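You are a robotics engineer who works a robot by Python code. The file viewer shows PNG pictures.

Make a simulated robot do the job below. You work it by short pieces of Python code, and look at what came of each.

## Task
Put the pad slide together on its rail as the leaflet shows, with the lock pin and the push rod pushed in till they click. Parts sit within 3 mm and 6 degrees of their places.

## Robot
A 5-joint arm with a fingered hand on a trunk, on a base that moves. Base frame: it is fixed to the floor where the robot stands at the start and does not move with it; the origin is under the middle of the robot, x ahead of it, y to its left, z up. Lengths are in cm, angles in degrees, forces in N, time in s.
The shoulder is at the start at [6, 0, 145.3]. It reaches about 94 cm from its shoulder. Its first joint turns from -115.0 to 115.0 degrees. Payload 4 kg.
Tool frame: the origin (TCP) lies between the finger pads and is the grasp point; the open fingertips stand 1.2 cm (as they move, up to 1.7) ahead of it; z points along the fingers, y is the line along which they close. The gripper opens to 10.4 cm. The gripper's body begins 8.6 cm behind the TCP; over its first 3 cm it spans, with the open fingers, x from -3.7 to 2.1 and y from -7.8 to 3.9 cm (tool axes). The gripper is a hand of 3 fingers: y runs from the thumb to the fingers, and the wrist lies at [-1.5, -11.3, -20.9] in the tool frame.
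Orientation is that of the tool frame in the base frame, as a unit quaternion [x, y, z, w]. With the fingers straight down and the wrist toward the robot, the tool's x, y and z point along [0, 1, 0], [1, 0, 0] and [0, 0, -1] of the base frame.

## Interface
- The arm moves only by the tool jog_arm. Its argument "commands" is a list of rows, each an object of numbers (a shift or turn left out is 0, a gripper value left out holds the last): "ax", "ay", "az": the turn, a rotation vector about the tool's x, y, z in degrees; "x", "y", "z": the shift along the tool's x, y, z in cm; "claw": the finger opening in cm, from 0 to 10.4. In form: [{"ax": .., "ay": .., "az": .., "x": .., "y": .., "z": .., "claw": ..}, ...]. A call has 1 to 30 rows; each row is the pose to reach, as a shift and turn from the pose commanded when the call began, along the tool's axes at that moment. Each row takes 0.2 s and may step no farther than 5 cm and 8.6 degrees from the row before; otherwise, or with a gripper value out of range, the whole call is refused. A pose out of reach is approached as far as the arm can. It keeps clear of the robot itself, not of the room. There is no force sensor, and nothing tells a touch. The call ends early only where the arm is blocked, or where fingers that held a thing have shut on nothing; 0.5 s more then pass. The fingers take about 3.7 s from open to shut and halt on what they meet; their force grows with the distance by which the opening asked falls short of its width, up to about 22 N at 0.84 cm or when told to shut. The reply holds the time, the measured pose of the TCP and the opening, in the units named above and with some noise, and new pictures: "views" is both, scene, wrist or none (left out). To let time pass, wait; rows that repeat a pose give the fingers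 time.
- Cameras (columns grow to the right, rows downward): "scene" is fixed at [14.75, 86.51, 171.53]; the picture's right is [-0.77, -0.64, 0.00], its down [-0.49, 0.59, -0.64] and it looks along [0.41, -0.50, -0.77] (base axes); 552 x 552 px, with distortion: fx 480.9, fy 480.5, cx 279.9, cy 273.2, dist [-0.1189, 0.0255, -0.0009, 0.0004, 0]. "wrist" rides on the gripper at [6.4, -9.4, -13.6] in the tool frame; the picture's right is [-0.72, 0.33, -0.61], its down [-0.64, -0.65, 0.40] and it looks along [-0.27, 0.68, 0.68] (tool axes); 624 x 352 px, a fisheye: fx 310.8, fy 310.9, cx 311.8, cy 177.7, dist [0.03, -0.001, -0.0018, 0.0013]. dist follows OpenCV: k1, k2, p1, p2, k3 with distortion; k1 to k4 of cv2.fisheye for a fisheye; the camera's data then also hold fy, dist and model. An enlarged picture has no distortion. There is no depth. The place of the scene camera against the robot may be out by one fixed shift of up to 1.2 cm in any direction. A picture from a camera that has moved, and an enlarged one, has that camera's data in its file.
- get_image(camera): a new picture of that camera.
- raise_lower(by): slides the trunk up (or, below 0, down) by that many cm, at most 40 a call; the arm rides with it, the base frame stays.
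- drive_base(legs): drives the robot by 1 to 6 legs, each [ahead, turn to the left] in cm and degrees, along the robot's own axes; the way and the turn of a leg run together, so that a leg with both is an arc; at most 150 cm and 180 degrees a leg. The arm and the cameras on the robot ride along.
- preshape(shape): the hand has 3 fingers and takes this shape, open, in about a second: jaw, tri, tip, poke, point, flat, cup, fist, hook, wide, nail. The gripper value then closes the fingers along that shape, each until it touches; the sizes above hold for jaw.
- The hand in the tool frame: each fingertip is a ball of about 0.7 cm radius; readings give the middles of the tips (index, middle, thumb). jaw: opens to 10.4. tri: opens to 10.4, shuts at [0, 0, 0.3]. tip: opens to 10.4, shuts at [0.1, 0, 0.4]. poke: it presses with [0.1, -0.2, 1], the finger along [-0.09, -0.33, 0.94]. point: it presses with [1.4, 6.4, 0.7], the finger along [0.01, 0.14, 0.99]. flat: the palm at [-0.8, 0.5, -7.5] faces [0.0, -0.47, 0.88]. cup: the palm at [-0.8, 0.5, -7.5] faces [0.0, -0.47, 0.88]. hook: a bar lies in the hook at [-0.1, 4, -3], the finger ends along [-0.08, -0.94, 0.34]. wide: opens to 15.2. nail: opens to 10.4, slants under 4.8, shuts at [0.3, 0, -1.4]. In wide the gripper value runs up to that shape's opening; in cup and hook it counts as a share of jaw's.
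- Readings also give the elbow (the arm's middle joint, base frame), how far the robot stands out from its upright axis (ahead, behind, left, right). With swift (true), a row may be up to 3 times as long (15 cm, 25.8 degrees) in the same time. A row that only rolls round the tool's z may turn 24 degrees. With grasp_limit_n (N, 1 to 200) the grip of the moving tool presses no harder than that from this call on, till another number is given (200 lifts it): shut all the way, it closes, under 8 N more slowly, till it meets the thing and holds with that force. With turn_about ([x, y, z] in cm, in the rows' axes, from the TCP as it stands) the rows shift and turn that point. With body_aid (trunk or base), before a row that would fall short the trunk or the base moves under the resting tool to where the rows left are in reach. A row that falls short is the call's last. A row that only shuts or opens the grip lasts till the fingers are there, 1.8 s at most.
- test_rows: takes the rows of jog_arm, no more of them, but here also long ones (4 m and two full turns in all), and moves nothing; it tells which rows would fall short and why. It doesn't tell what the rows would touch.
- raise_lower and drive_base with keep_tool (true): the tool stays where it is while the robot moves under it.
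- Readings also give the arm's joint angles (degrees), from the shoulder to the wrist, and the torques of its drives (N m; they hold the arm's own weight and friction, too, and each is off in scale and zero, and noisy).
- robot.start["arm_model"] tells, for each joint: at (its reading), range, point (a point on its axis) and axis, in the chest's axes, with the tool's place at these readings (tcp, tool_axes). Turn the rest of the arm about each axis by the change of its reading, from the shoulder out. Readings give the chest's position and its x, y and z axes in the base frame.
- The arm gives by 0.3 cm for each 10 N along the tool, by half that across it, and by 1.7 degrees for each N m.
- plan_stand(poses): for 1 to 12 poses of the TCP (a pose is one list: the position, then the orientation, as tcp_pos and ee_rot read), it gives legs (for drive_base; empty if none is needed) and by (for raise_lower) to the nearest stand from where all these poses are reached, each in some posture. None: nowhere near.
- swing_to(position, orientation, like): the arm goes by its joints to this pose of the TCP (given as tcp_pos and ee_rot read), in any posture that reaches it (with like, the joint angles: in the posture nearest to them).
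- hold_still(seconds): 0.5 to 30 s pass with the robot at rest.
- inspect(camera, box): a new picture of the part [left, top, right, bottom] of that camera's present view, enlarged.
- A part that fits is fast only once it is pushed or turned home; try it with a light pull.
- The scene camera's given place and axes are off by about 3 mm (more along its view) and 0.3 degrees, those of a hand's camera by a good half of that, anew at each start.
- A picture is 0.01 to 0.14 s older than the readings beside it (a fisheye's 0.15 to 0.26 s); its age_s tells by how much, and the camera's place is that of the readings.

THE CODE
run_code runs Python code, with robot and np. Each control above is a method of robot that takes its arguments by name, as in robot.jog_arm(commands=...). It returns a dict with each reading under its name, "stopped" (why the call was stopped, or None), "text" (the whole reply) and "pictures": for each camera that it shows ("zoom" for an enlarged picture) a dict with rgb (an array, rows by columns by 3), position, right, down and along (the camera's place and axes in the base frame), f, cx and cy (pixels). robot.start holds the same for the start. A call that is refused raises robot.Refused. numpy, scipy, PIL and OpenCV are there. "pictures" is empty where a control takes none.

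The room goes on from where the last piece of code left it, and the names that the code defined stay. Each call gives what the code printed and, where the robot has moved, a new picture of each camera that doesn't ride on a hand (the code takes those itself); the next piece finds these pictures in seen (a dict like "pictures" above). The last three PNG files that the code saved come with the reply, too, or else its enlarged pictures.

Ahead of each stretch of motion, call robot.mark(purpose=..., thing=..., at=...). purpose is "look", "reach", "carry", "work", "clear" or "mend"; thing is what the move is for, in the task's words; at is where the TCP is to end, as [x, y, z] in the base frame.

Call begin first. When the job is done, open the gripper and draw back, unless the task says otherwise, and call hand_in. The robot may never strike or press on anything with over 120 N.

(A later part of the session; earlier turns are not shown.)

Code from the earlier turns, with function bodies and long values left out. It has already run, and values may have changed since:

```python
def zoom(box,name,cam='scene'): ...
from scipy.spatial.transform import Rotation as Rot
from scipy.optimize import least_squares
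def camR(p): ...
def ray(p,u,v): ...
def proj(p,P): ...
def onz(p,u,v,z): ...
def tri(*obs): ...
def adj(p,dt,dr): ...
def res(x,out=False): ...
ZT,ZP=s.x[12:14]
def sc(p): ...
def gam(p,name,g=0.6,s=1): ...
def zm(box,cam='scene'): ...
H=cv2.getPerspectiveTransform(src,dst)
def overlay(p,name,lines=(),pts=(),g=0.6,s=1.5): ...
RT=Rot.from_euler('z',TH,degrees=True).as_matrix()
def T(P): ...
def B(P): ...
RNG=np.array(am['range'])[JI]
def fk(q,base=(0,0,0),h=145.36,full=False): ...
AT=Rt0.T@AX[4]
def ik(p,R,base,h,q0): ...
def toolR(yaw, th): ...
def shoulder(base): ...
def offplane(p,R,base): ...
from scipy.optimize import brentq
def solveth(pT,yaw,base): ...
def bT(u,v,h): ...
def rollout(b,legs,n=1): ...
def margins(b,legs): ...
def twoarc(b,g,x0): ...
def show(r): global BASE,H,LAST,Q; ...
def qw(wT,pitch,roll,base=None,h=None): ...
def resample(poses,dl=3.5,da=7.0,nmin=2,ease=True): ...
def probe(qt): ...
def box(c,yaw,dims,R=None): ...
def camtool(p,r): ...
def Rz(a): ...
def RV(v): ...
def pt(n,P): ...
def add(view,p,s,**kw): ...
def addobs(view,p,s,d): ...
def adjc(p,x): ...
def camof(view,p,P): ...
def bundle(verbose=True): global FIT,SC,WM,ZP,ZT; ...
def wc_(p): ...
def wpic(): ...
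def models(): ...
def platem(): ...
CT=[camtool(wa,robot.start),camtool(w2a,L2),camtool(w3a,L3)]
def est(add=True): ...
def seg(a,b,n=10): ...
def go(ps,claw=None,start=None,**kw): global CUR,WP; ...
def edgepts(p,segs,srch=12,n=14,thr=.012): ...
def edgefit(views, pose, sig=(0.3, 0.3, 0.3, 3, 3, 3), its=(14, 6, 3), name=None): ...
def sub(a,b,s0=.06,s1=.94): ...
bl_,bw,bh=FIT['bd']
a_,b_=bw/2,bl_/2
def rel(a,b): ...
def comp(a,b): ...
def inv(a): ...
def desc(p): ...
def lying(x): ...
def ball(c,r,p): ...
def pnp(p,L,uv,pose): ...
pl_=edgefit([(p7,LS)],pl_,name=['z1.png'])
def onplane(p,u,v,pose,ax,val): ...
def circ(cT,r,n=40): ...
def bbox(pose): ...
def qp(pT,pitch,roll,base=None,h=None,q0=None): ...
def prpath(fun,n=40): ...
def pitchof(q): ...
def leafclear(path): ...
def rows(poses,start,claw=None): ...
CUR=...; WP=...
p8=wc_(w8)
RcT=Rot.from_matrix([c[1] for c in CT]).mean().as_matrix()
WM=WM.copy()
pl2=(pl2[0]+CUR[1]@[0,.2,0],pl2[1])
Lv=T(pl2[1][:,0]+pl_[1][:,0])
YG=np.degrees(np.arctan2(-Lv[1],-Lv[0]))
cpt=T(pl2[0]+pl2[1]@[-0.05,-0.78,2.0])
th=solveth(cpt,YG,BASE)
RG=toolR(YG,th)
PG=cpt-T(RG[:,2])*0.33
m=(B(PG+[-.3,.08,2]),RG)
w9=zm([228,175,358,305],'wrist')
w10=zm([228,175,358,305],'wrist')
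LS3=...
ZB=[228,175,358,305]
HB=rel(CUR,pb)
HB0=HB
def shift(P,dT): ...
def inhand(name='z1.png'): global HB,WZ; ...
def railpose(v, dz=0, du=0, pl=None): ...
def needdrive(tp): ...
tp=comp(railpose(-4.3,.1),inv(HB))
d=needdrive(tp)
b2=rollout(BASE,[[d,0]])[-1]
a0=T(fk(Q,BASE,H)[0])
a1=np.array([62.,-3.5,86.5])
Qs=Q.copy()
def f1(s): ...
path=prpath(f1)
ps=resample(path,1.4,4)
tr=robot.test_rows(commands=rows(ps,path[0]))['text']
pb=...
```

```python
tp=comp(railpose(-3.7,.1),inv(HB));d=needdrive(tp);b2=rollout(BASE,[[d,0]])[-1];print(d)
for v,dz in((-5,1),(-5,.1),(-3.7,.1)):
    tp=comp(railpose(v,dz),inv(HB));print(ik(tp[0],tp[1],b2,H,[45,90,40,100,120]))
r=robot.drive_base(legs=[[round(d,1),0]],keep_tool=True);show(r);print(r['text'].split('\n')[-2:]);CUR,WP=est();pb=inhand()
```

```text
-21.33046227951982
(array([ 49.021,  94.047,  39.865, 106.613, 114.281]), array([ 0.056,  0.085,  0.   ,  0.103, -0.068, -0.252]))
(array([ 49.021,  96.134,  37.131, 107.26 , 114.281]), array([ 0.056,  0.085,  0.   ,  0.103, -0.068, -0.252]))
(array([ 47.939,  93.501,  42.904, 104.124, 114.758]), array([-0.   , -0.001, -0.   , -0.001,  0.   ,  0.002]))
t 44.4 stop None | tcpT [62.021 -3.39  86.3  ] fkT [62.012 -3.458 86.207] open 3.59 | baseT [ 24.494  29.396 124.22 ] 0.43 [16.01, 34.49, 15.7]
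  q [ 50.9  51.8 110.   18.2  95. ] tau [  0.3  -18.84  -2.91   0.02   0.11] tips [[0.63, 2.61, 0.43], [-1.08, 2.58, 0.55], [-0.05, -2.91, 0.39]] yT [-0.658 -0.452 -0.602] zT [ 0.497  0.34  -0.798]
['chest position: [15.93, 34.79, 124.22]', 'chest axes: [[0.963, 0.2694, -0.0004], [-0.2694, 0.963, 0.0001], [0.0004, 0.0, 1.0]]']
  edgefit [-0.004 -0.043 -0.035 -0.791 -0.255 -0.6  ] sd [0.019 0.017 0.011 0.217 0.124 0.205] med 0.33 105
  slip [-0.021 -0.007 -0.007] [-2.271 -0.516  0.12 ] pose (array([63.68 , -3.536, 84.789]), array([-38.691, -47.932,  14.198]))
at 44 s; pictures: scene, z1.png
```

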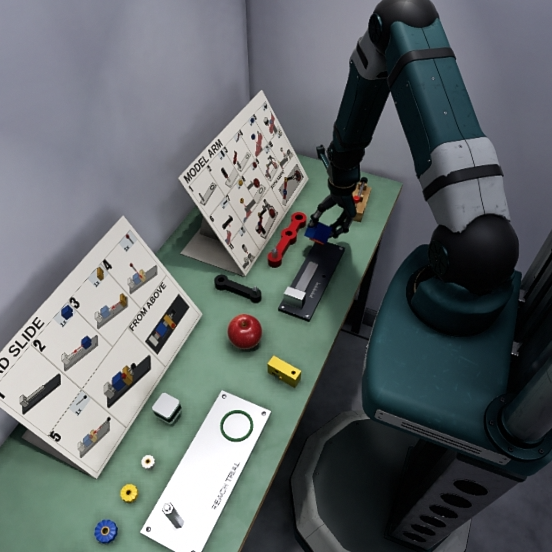

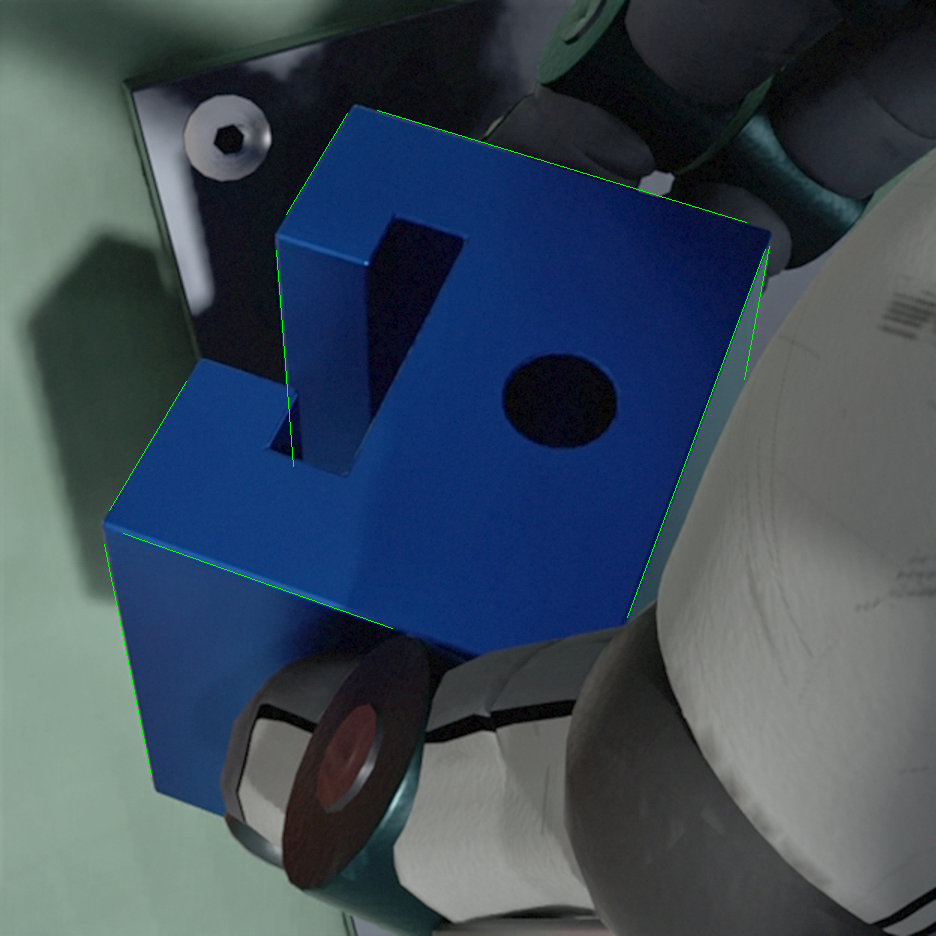

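```python
def ikp(tp,q0=None,w=.03,pt=np.zeros(3)):
    q0=Q if q0 is None else q0
    def f(q):
        a,b=fk(q,BASE,H);return np.r_[a+b@pt-tp[0]-tp[1]@pt,np.degrees(Rot.from_matrix(b@tp[1].T).as_rotvec())*w]
    s=least_squares(f,np.clip(q0,RNG[:,0]+.01,RNG[:,1]-.01),bounds=(RNG[:,0],RNG[:,1]));return s.x,np.r_[s.fun[:3],s.fun[3:]/w]
tp=comp(railpose(-5.1,.7),inv(HB));qe,e=ikp(tp,[45,90,40,100,120]);print(qe,e)
a0=T(fk(Q,BASE,H)[0]);a1=T(fk(qe,BASE,H)[0]);Qs=Q.copy()
def f2(s):
    p=a0+(a1-a0)*s;p[2]=a0[2]+(a1[2]-a0[2])*s**1.6;return p,pitchof(Qs)+(pitchof(qe)-pitchof(Qs))*s,Qs[4]+(qe[4]-Qs[4])*s
path=prpath(f2);ps=resample(path,1.4,4.5);print(len(ps),leafclear(path))
print([(float(T(np.concatenate(bbox(comp(p,HB))))[:,2].min().round(1)),float(T(np.concatenate(bbox(comp(p,HB))))[:,1].max().round(1))) for p in ps])
tr=robot.test_rows(commands=rows(ps,path[0]))['text'];print(tr)
SB=[285,225,355,295]
if tr.startswith('every'):
    go(ps+ps[-1:],start=path[0]);pb=inhand();overlay(wc_(WP),'z2.png',platem(),g=.7,s=2)
    s1=zm(SB);overlay(sc(s1),'z3.png',bbox(pb),s=2)
```

```text
[ 49.26   95.685  37.089 108.497 113.616] [ 0.001  0.001  0.     0.535 -0.356 -1.357]
  qmin [49.26  51.8   37.089 18.2   95.   ] qmax [ 50.9    95.685 110.    108.497 113.616]
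16 (np.float64(7.293711368987579), np.float64(81.3228949200802))
[(81.9, 0.9), (81.8, 1.0), (81.7, 1.2), (81.6, 1.3), (81.5, 1.4), (81.4, 1.5), (81.3, 1.6), (81.1, 1.6), (81.0, 1.7), (80.8, 1.8), (80.6, 1.9), (80.5, 1.9), (80.3, 2.0), (80.1, 2.1), (80.0, 2.2), (79.9, 2.3)]
every row is in reach
fingertips at the last pose, as now bent (base frame): [[56.2, 14.3, 81.4], [55.9, 15.3, 82.7], [61.5, 15.8, 82.0]]
t 48.1 stop None | tcpT [60.498 -0.872 82.15 ] fkT [60.524 -0.87  82.049] open 3.59 | baseT [ 24.482  29.389 124.22 ] 0.43 [16.02, 34.49, 15.7]
  q [ 49.2  95.4  37.7 108.2 113.5] tau [  0.4  -23.1   -4.78   1.24   0.04] tips [[0.63, 2.61, 0.43], [-1.08, 2.58, 0.55], [-0.05, -2.91, 0.39]] yT [-0.999  0.03  -0.009] zT [ 0.03   0.805 -0.592]
["joints allow a turn about the tool's z of: [0.0, 0.0]"]
  estT [60.263 -0.817 82.238] y [-0.999  0.03  -0.01 ] z [ 0.03   0.804 -0.594]
  edgefit [-0.001 -0.017 -0.009 -0.554 -0.161 -0.158] sd [0.02  0.018 0.011 0.215 0.125 0.206] med 0.33 102
  slip [-0.03  -0.004 -0.009] [-2.824 -0.681 -0.037] pose (array([60.467,  0.212, 80.102]), array([-0.029, -0.722, -1.85 ]))
at 48 s; pictures: scene, z1.png, z2.png, z3.png
```

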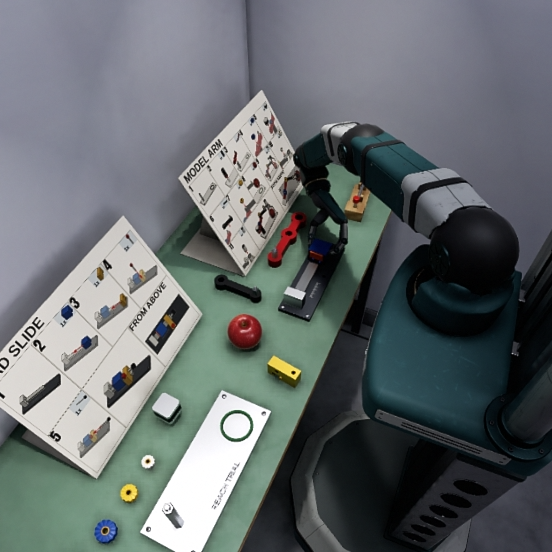

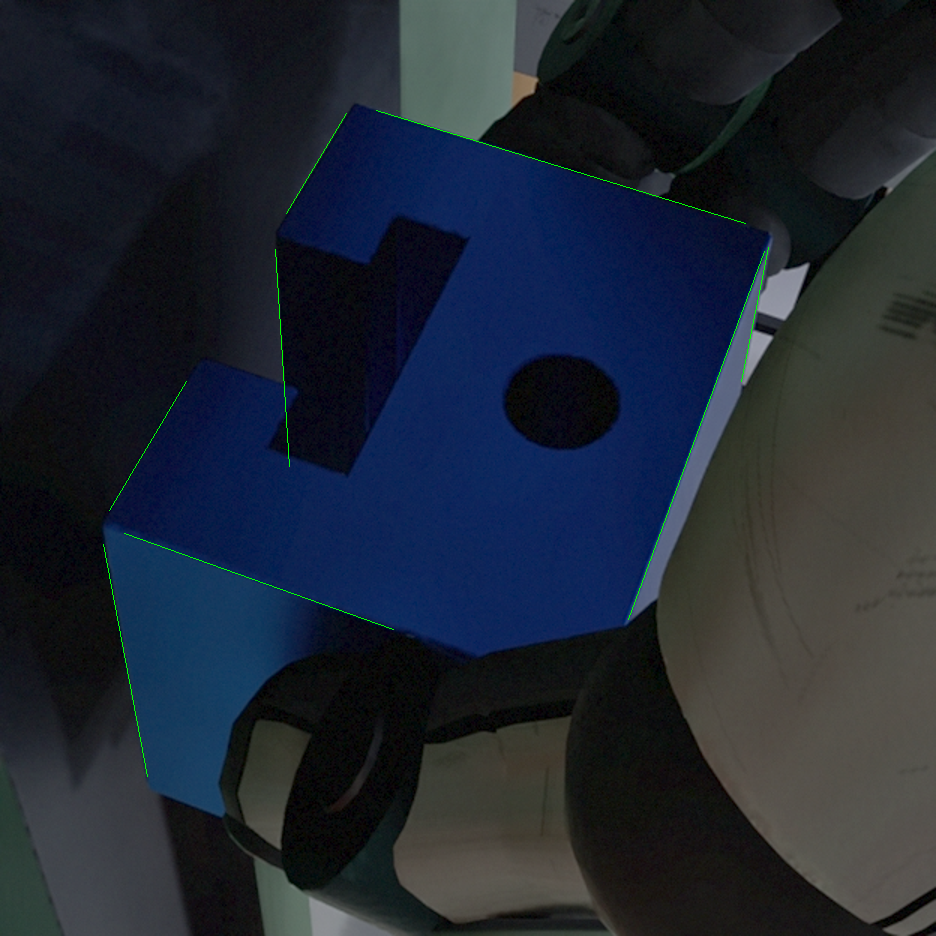

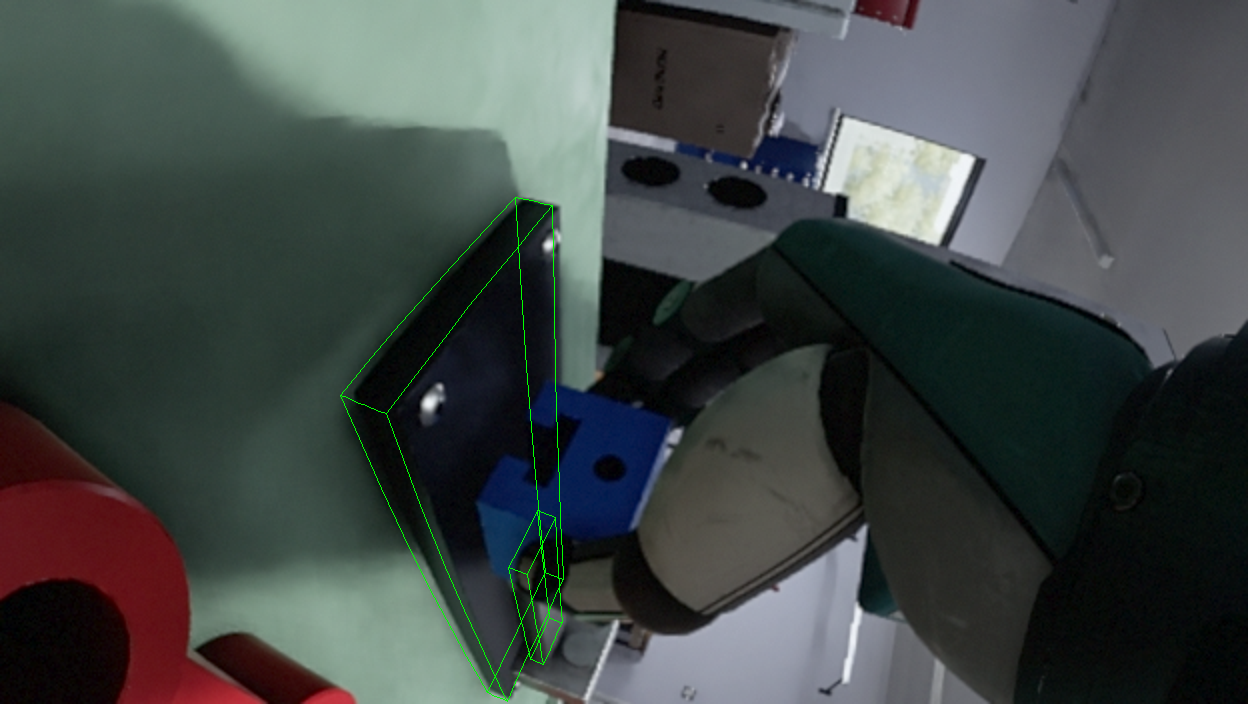

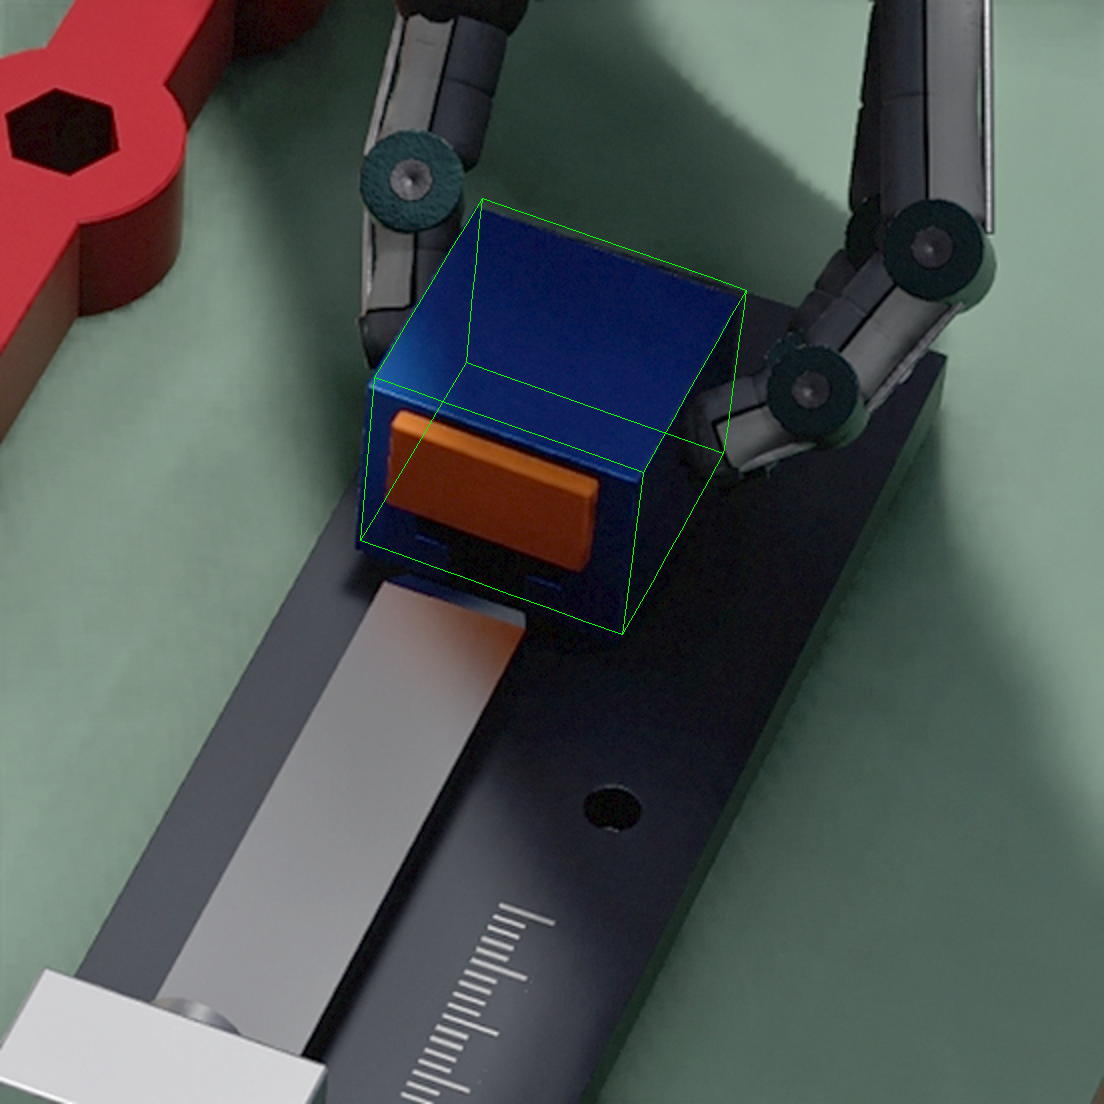

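```python
PB=[160,90,350,352]
wp1=zm([160,90,320,250],'wrist');wp2=zm([170,190,332,352],'wrist')
t_,wf,wn,lf,lb=FIT['pd'][:5]
PS1=[sub([wf,-lb,-t_],[-wn,-lb,-t_]),sub([-wn,-lb,-t_],[-wn,-lb,0],.15,.85),sub([-wn,-lb,0],[-wn,lf,0],.1,.28)]
PS2=[sub([wf,-lb,-t_],[wf,lf,-t_],.02,.3),sub([wf,-lb,-t_],[wf,lf,-t_],.3,.9)]
def relocal(p,plm):
    # move the picture's camera so that the measured plate frame plm falls on the model's
    M=comp(railpose(-6),inv(plm));q=dict(p);q['position']=M[0]+M[1]@p['position'];q['right'],q['down'],q['along']=(M[1]@camR(p)).T;return q
plm=edgefit([(wc_(wp1),PS1),(wc_(wp2),PS2)],railpose(-6),sig=(.3,.3,.3,.2,.2,.2),its=(20,8,3),name=['z1.png','z2.png'])
SS=[sub([-a_,b_,bh],[a_,b_,bh]),sub([a_,b_,bh],[a_,-b_,bh]),sub([a_,-b_,bh],[-a_,-b_,bh]),sub([-a_,-b_,bh],[-a_,b_,bh]),sub([a_,b_,bh],[a_,b_,0])]
pb2=edgefit([(relocal(wc_(WZ),plm),LS3[:7]),(sc(s1),SS)],comp(comp(railpose(-6),inv(plm)),pb),its=(8,4,3),name=['z2.png','z3.png'])
def inrail(p):
    d=rel(railpose(0),p);return d[0],np.degrees(Rot.from_matrix(d[1]).as_rotvec())
print(inrail(pb),inrail(comp(comp(railpose(-6),inv(plm)),pb)),inrail(pb2))
```

```text
edgefit [-0.165  0.002  0.165 -0.203  0.001 -0.259] sd [0.038 0.3   0.041 0.163 0.198 0.135] med 0.61 18
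  edgefit [-0.057  0.039 -0.033 -0.542  0.126  0.479] sd [0.009 0.012 0.005 0.142 0.118 0.135] med 0.44 157
(array([-0.257, -4.948,  0.91 ]), array([-0.027, -0.722, -1.452])) (array([-0.097, -4.953,  0.749]), array([ 0.178, -0.721, -1.194])) (array([-0.152, -4.913,  0.715]), array([-0.365, -0.59 , -0.718]))
at 48 s; pictures: z1.png, z2.png, z3.png
```

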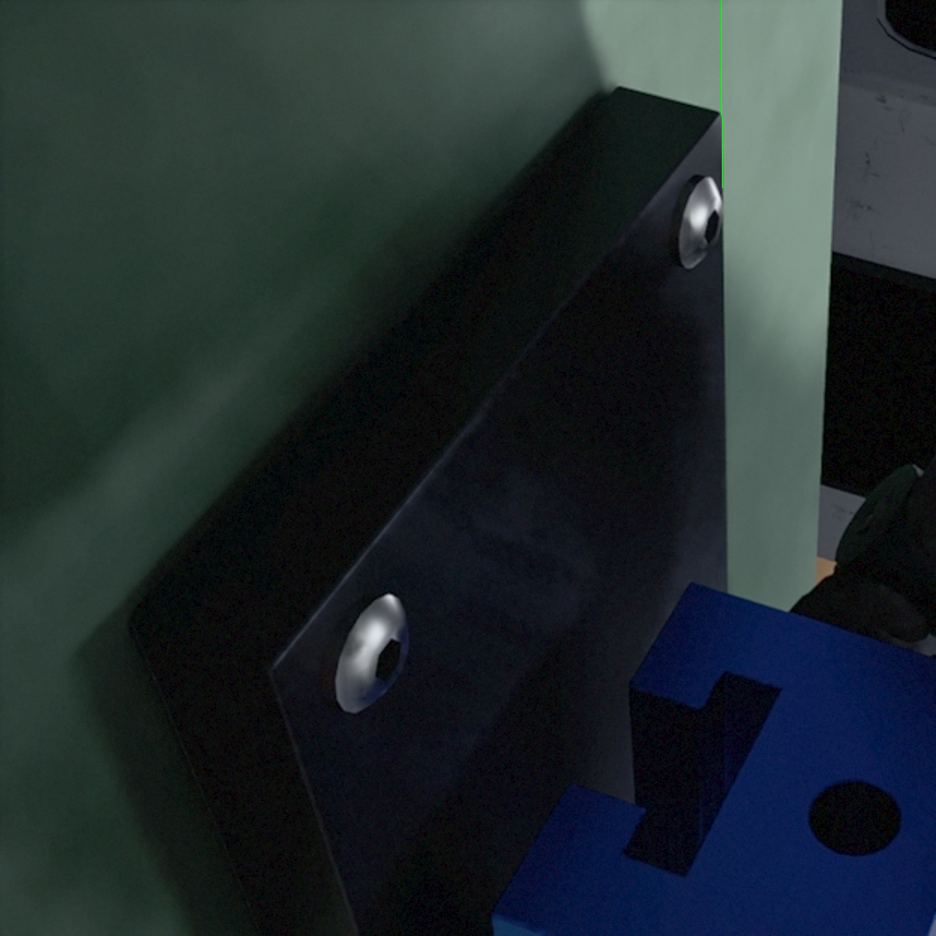

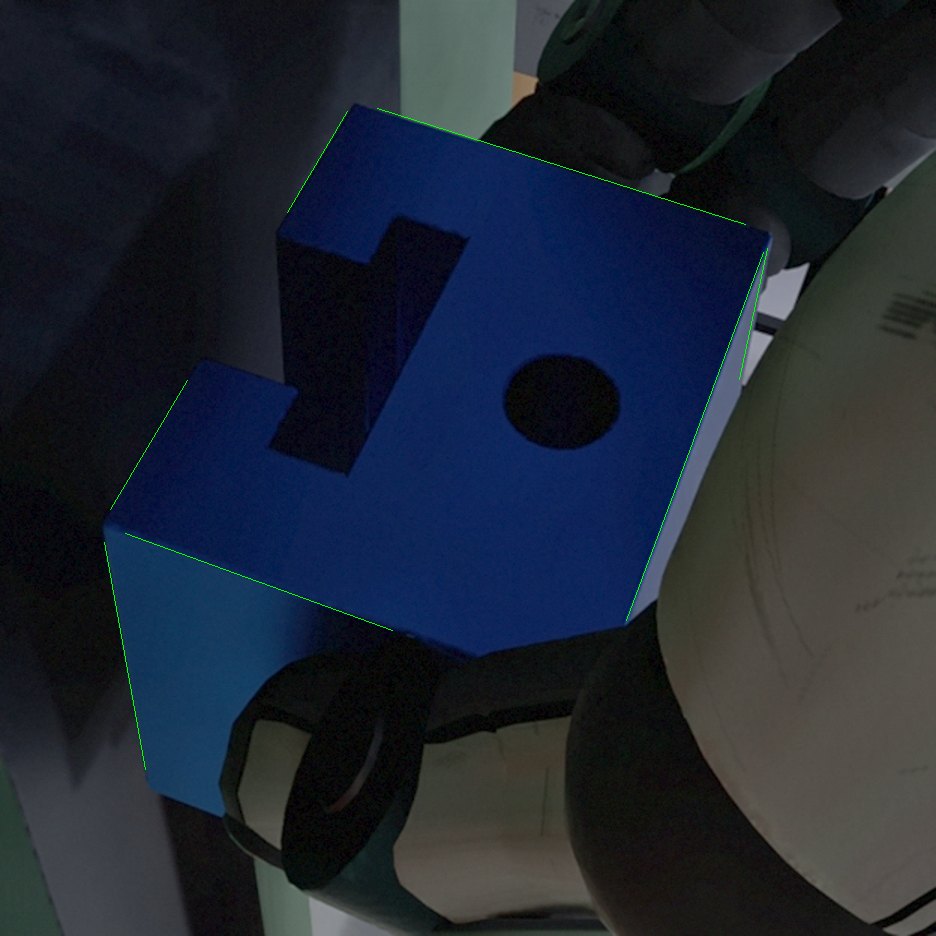

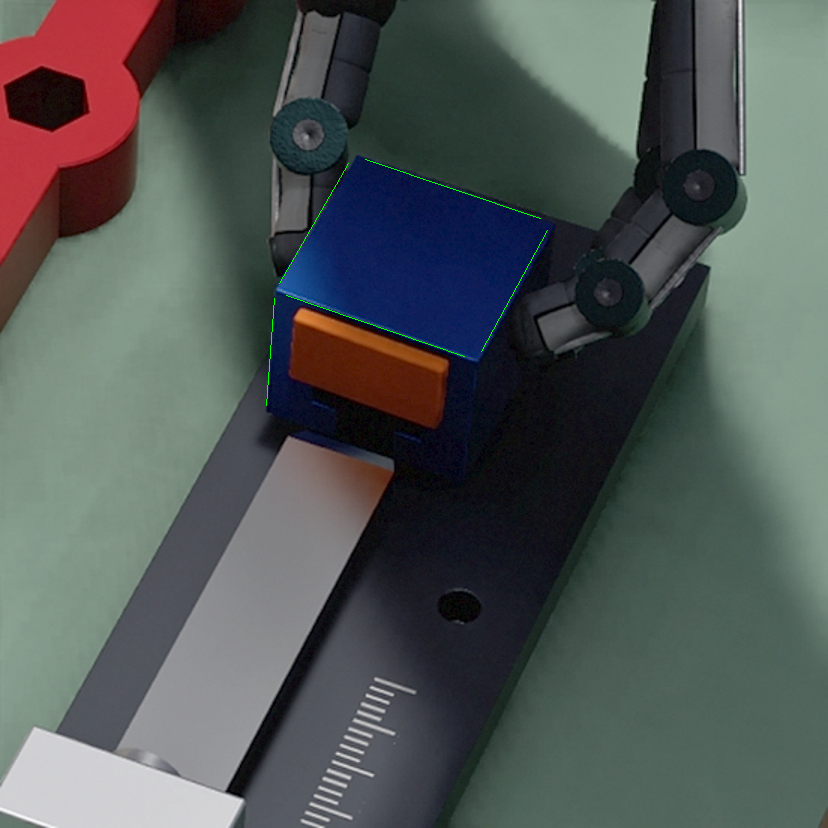

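```python
def relocpts(p,names,uv,s=1.5):
    uv=(np.array(uv,float)+.5)/s-.5;X=B([pt(n,FIT) for n in names]);o=railpose(-6);L=(X-o[0])@o[1]
    P=lambda x:(o[0]+o[1]@x[:3],o[1]@RV(x[3:]))
    r=least_squares(lambda x:np.r_[(proj(p,P(x)[0]+L@P(x)[1].T)-uv).ravel(),x/np.array([.3,.3,.3,.2,.2,.2])],np.zeros(6));print('  reloc',r.x,np.abs(r.fun[:-6]).max().round(1));return P(r.x)
plm=relocpts(wc_(wp1),['p_nb0','p_nb','p_fb','p_fb0'],[(618,87),(722,113),(271,672),(129,627)])
pb2=edgefit([(relocal(wc_(WZ),plm),LS3[:7]),(sc(s1),SS)],pb2,its=(8,4,3));print(inrail(pb2),inrail(comp(comp(railpose(-6),inv(plm)),pb)))
def objpath(obj,targets,dl=.5,da=3,n=8,pt=np.zeros(3),ease=True):
    # obj: measured pose of the held thing; returns start and feasible tool poses that take it through the targets
    st=fk(Q,BASE,H);hb=rel(st,obj);way=[obj]+targets;q=Q;out=[]
    for a,b in zip(way[:-1],way[1:]):
        for o in seg(a,b,n):q,e=ikp(comp(o,inv(hb)),q,pt=hb[0]+hb[1]@pt);out.append(fk(q,BASE,H))
    print('  end err',e,q);return st,resample(out,dl,da,ease=ease)
st,ps=objpath(pb2,[railpose(-4.7,.12),railpose(-2.9,.12)],dl=.3,pt=np.array([0,b_,1]))
print(len(ps))
robot.mark(purpose='work',thing='blue pad carriage',at=[float(a) for a in ps[-1][0]])
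go(ps+ps[-1:],start=st);pb=inhand();print(inrail(comp(comp(railpose(-6),inv(plm)),pb)))
s2=zm(SB);overlay(sc(s2),'z2.png',bbox(railpose(-2.9,.12)),s=2)
```

```text
reloc [-0.144  0.065  0.202  0.036 -0.052 -0.098] 1.2
  edgefit [-0.006 -0.06  -0.039 -0.213 -0.004 -0.337] sd [0.009 0.012 0.005 0.141 0.117 0.13 ] med 0.46 158
(array([-0.159, -4.973,  0.676]), array([-0.577, -0.593, -1.056])) (array([-0.114, -5.013,  0.708]), array([-0.063, -0.671, -1.353]))
  end err [-0.001 -0.001 -0.    -0.345  0.21   0.9  ] [ 47.003  94.248  41.9   105.973 114.017]
11
t 50.7 stop None | tcpT [60.833  1.161 81.72 ] fkT [60.843  1.117 81.467] open 3.59 | baseT [ 24.45   29.387 124.22 ] 0.43 [16.02, 34.49, 15.7]
  q [ 47.   94.3  41.7 105.9 113.9] tau [ -0.92 -22.53  -5.11   1.01   0.01] tips [[0.63, 2.61, 0.43], [-1.03, 2.67, 0.48], [-0.05, -2.91, 0.39]] yT [-1.    -0.006  0.001] zT [-0.005  0.806 -0.592]
["joints allow a turn about the tool's z of: [0.0, 0.0]"]
  estT [60.704  1.197 81.716] y [-1.    -0.006  0.002] z [-0.006  0.805 -0.593]
  edgefit [-0.075  0.007 -0.014 -0.582  0.238  0.915] sd [0.022 0.018 0.011 0.225 0.142 0.225] med 0.41 95
  slip [-0.084  0.023 -0.017] [-3.411 -0.421  0.869] pose (array([60.768,  2.242, 79.565]), array([-0.517,  0.22 ,  1.156]))
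(array([ 0.169, -2.98 ,  0.169]), array([-0.553,  0.27 ,  1.652]))
at 51 s; pictures: scene, z1.png, z2.png
```

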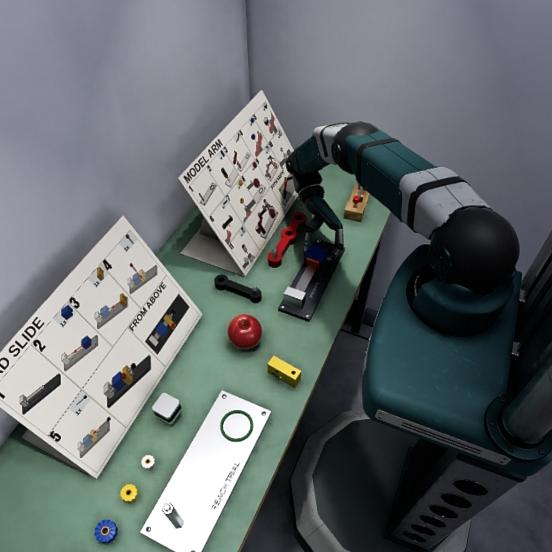

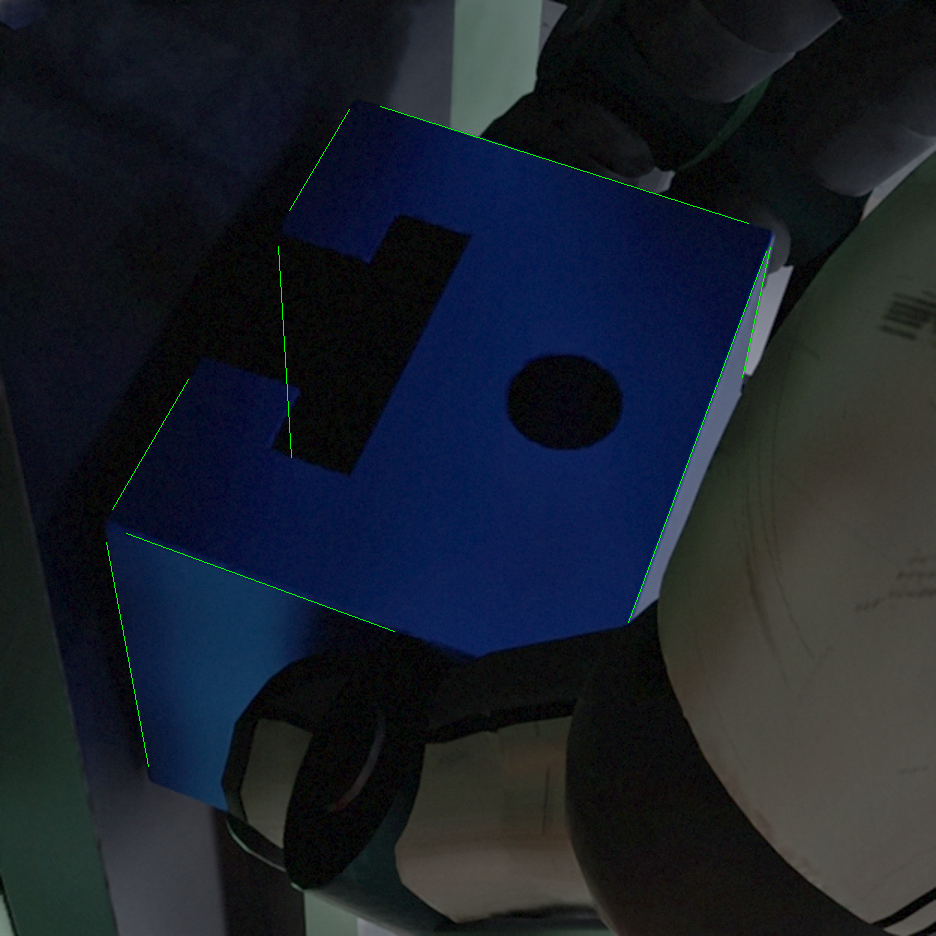

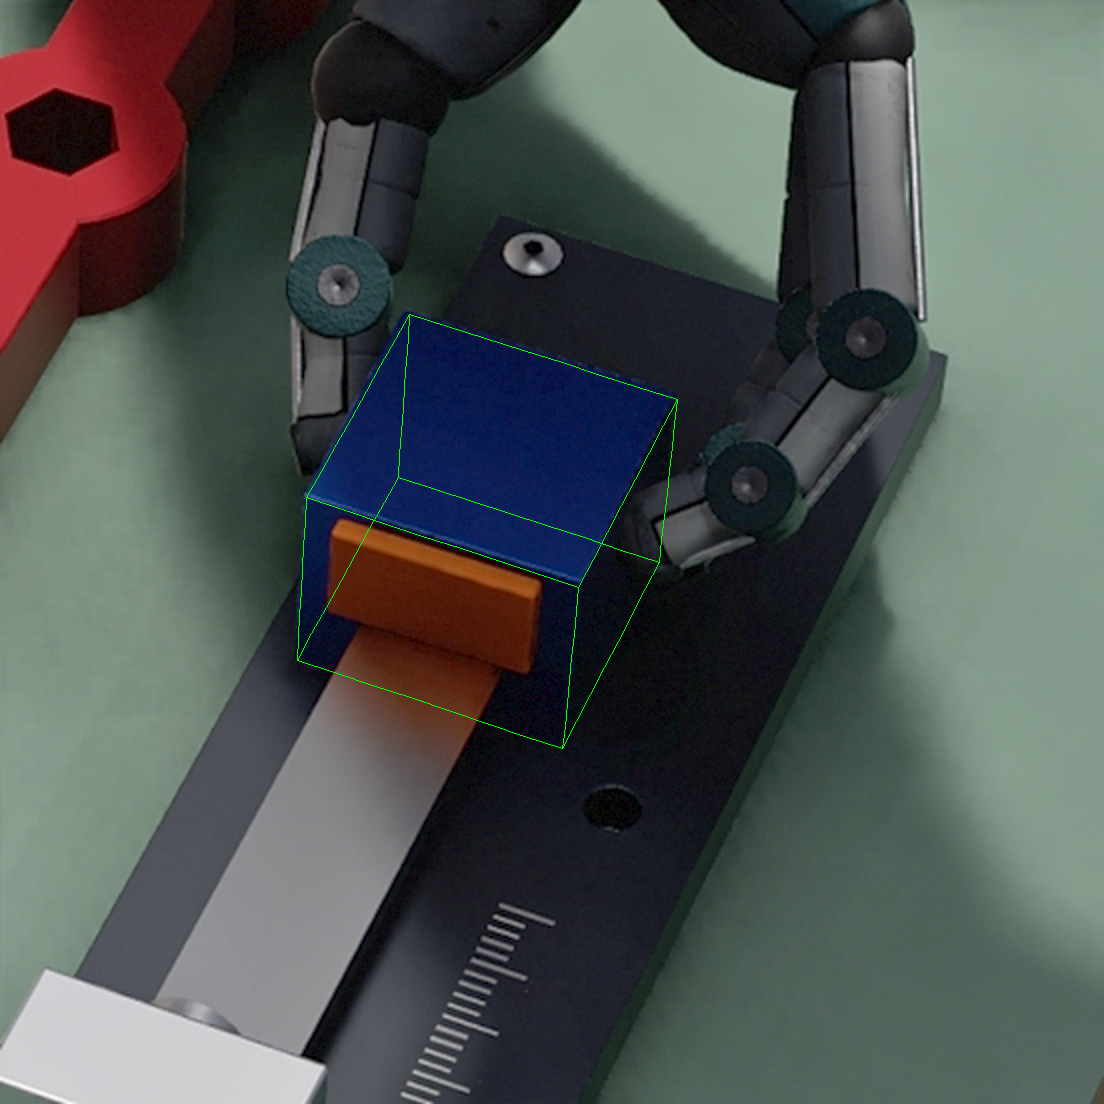

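```python
def slidepath(dist,dyaw=0,du=0,dz=0,piv=(-.1,0,.43),dl=.6):
    st=fk(Q,BASE,H);piv=np.array(piv);c0=st[0]+st[1]@piv;Rr=railpose(0)[1];out=[]
    for s in np.linspace(0,1,31):
        k=min(1,s*abs(dist)/1.0);c=c0+Rr@[du*k,dist*s,dz*k];R0=Rz(dyaw*k)@st[1]
        mk=lambda t:(c-R0@RV([0,t,0])@piv,R0@RV([0,t,0]))
        t=brentq(lambda t:offplane(*mk(t),BASE),-25,25);out.append(mk(t))
    print('  pivot',round(t,1),ikp(out[-1]));return out[0],resample(out,dl,3)
st,ps=slidepath(3.2,dyaw=-1.0,du=-.05,dl=.5)
robot.mark(purpose='work',thing='blue pad carriage',at=[float(a) for a in st[0]+B([0,7.9,0])])
go(ps,start=st,claw=0,grasp_limit_n=12);pb=inhand();print(inrail(comp(comp(railpose(-6),inv(plm)),pb)))
SB2=[277,240,347,310]
s2=zm(SB2);overlay(sc(s2),'z2.png',bbox(railpose(.25,.12)),s=2)
```

```text
pivot 11.0 (array([ 43.074,  81.352,  65.708,  87.151, 123.119]), array([-0.   , -0.   , -0.   , -0.004,  0.002,  0.008]))
t 52.7 stop None | tcpT [60.869  4.27  81.74 ] fkT [60.728  4.226 81.736] open 3.84 | baseT [ 24.33   29.327 124.34 ] 0.42 [16.02, 34.49, 15.7]
  q [ 43.1  81.5  65.3  87.6 123. ] tau [ -2.   -21.99  -4.12   0.88   0.09] tips [[0.63, 2.61, 0.43], [-1.13, 2.75, 0.37], [-0.05, -2.91, 0.39]] yT [-1.     0.01   0.003] zT [ 0.004  0.682 -0.731]
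["joints allow a turn about the tool's z of: [0.0, 0.0]"]
  estT [60.701  4.245 81.704] y [-1.     0.01   0.002] z [ 0.006  0.683 -0.731]
  edgefit [ 0.009  0.322  0.155 10.244 -0.291 -1.079] sd [0.02  0.017 0.011 0.206 0.154 0.228] med 0.34 96
  slip [-0.103  0.001 -0.035] [ 6.838 -0.665 -0.166] pose (array([60.788,  5.222, 79.487]), array([-0.861, -0.059, -0.846]))
(array([ 0.163, -0.001,  0.09 ]), array([-0.897, -0.011, -0.35 ]))
at 53 s; pictures: scene, z1.png, z2.png
```

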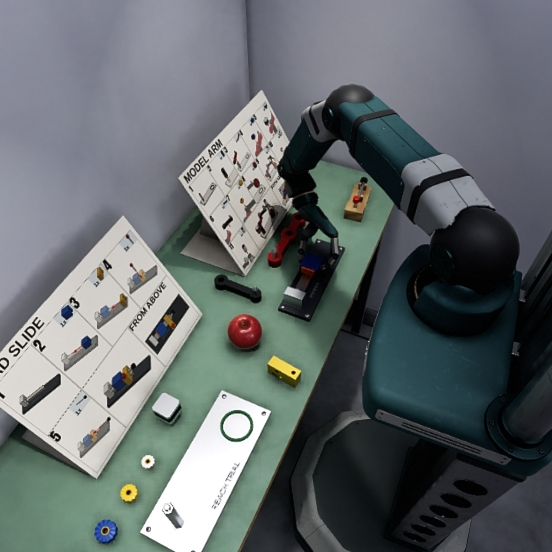

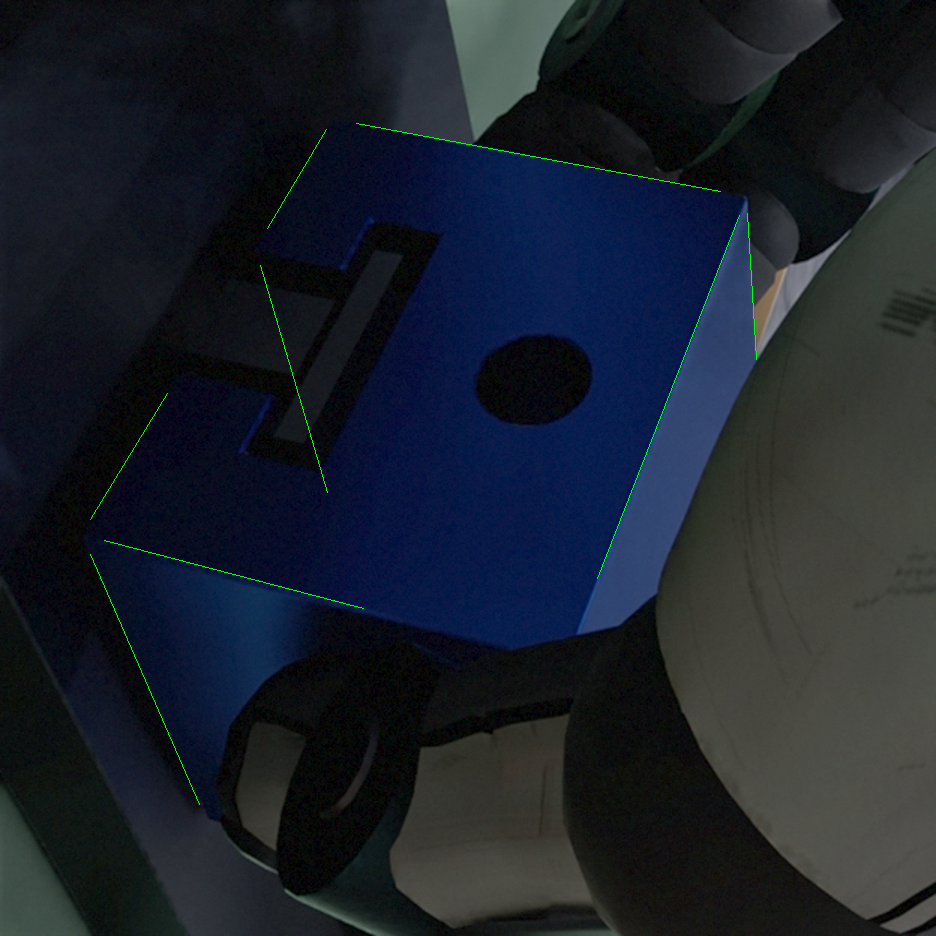

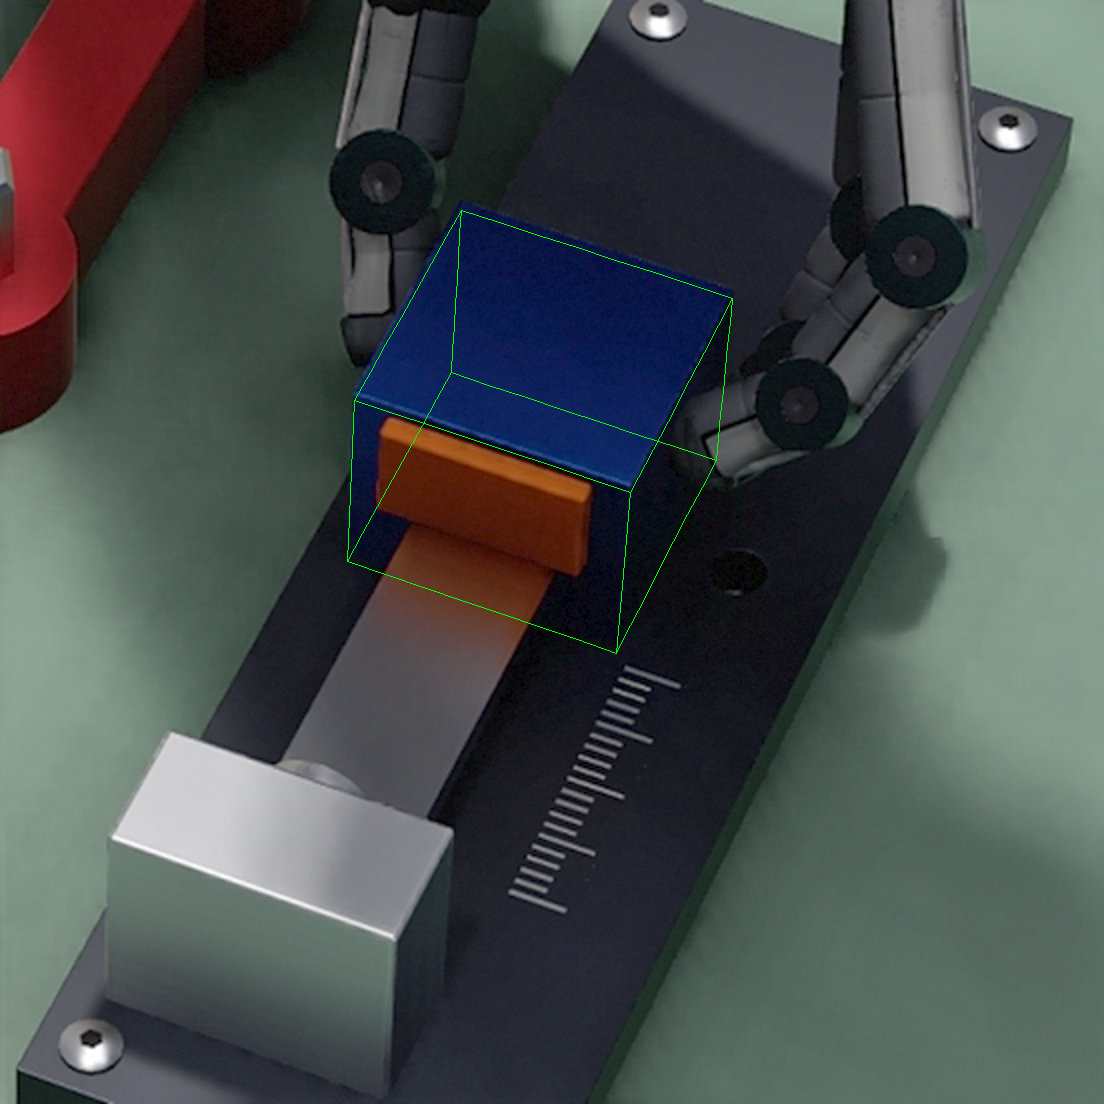

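```python
st,ps=slidepath(4.92,du=-.04,dl=.7)
go(ps+ps[-1:],start=st,claw=0,grasp_limit_n=9)
s2=zm(SB2);pbl=edgefit([(sc(s2),SS)],railpose(4.98,.1),sig=(.1,.5,.03,.5,.5,1),its=(14,6,3));print(inrail(pbl));overlay(sc(s2),'z2.png',bbox(railpose(4.98,.1)),s=2)
overlay(wc_(WP),'z1.png',[],g=.7,s=2)
```

```text
pivot 10.6 (array([ 36.344,  72.438,  83.252,  72.064, 133.647]), array([-0.   , -0.   , -0.   , -0.006,  0.002,  0.008]))
t 54.9 stop None | tcpT [60.834  9.368 81.73 ] fkT [60.617  9.327 81.733] open 3.9 | baseT [ 24.362  29.329 124.34 ] 0.42 [16.02, 34.49, 15.7]
  q [ 36.3  72.4  83.6  71.8 133.8] tau [ -0.81 -19.91  -2.74   0.86   0.13] tips [[0.63, 2.61, 0.43], [-1.12, 2.57, 0.4], [0.07, -3.0, 0.28]] yT [-1.     0.01   0.005] zT [ 0.002  0.533 -0.846]
["joints allow a turn about the tool's z of: [0.0, 0.0]"]
  estT [60.684  9.397 81.762] y [-1.     0.012  0.002] z [ 0.005  0.534 -0.846]
  edgefit [ 0.056  0.357  0.002 -0.228  0.019  0.174] sd [0.029 0.044 0.03  0.401 0.387 0.414] med 0.37 53
(array([0.056, 5.337, 0.102]), array([-0.228,  0.019,  0.174]))
at 55 s; pictures: scene, z2.png, z1.png
```

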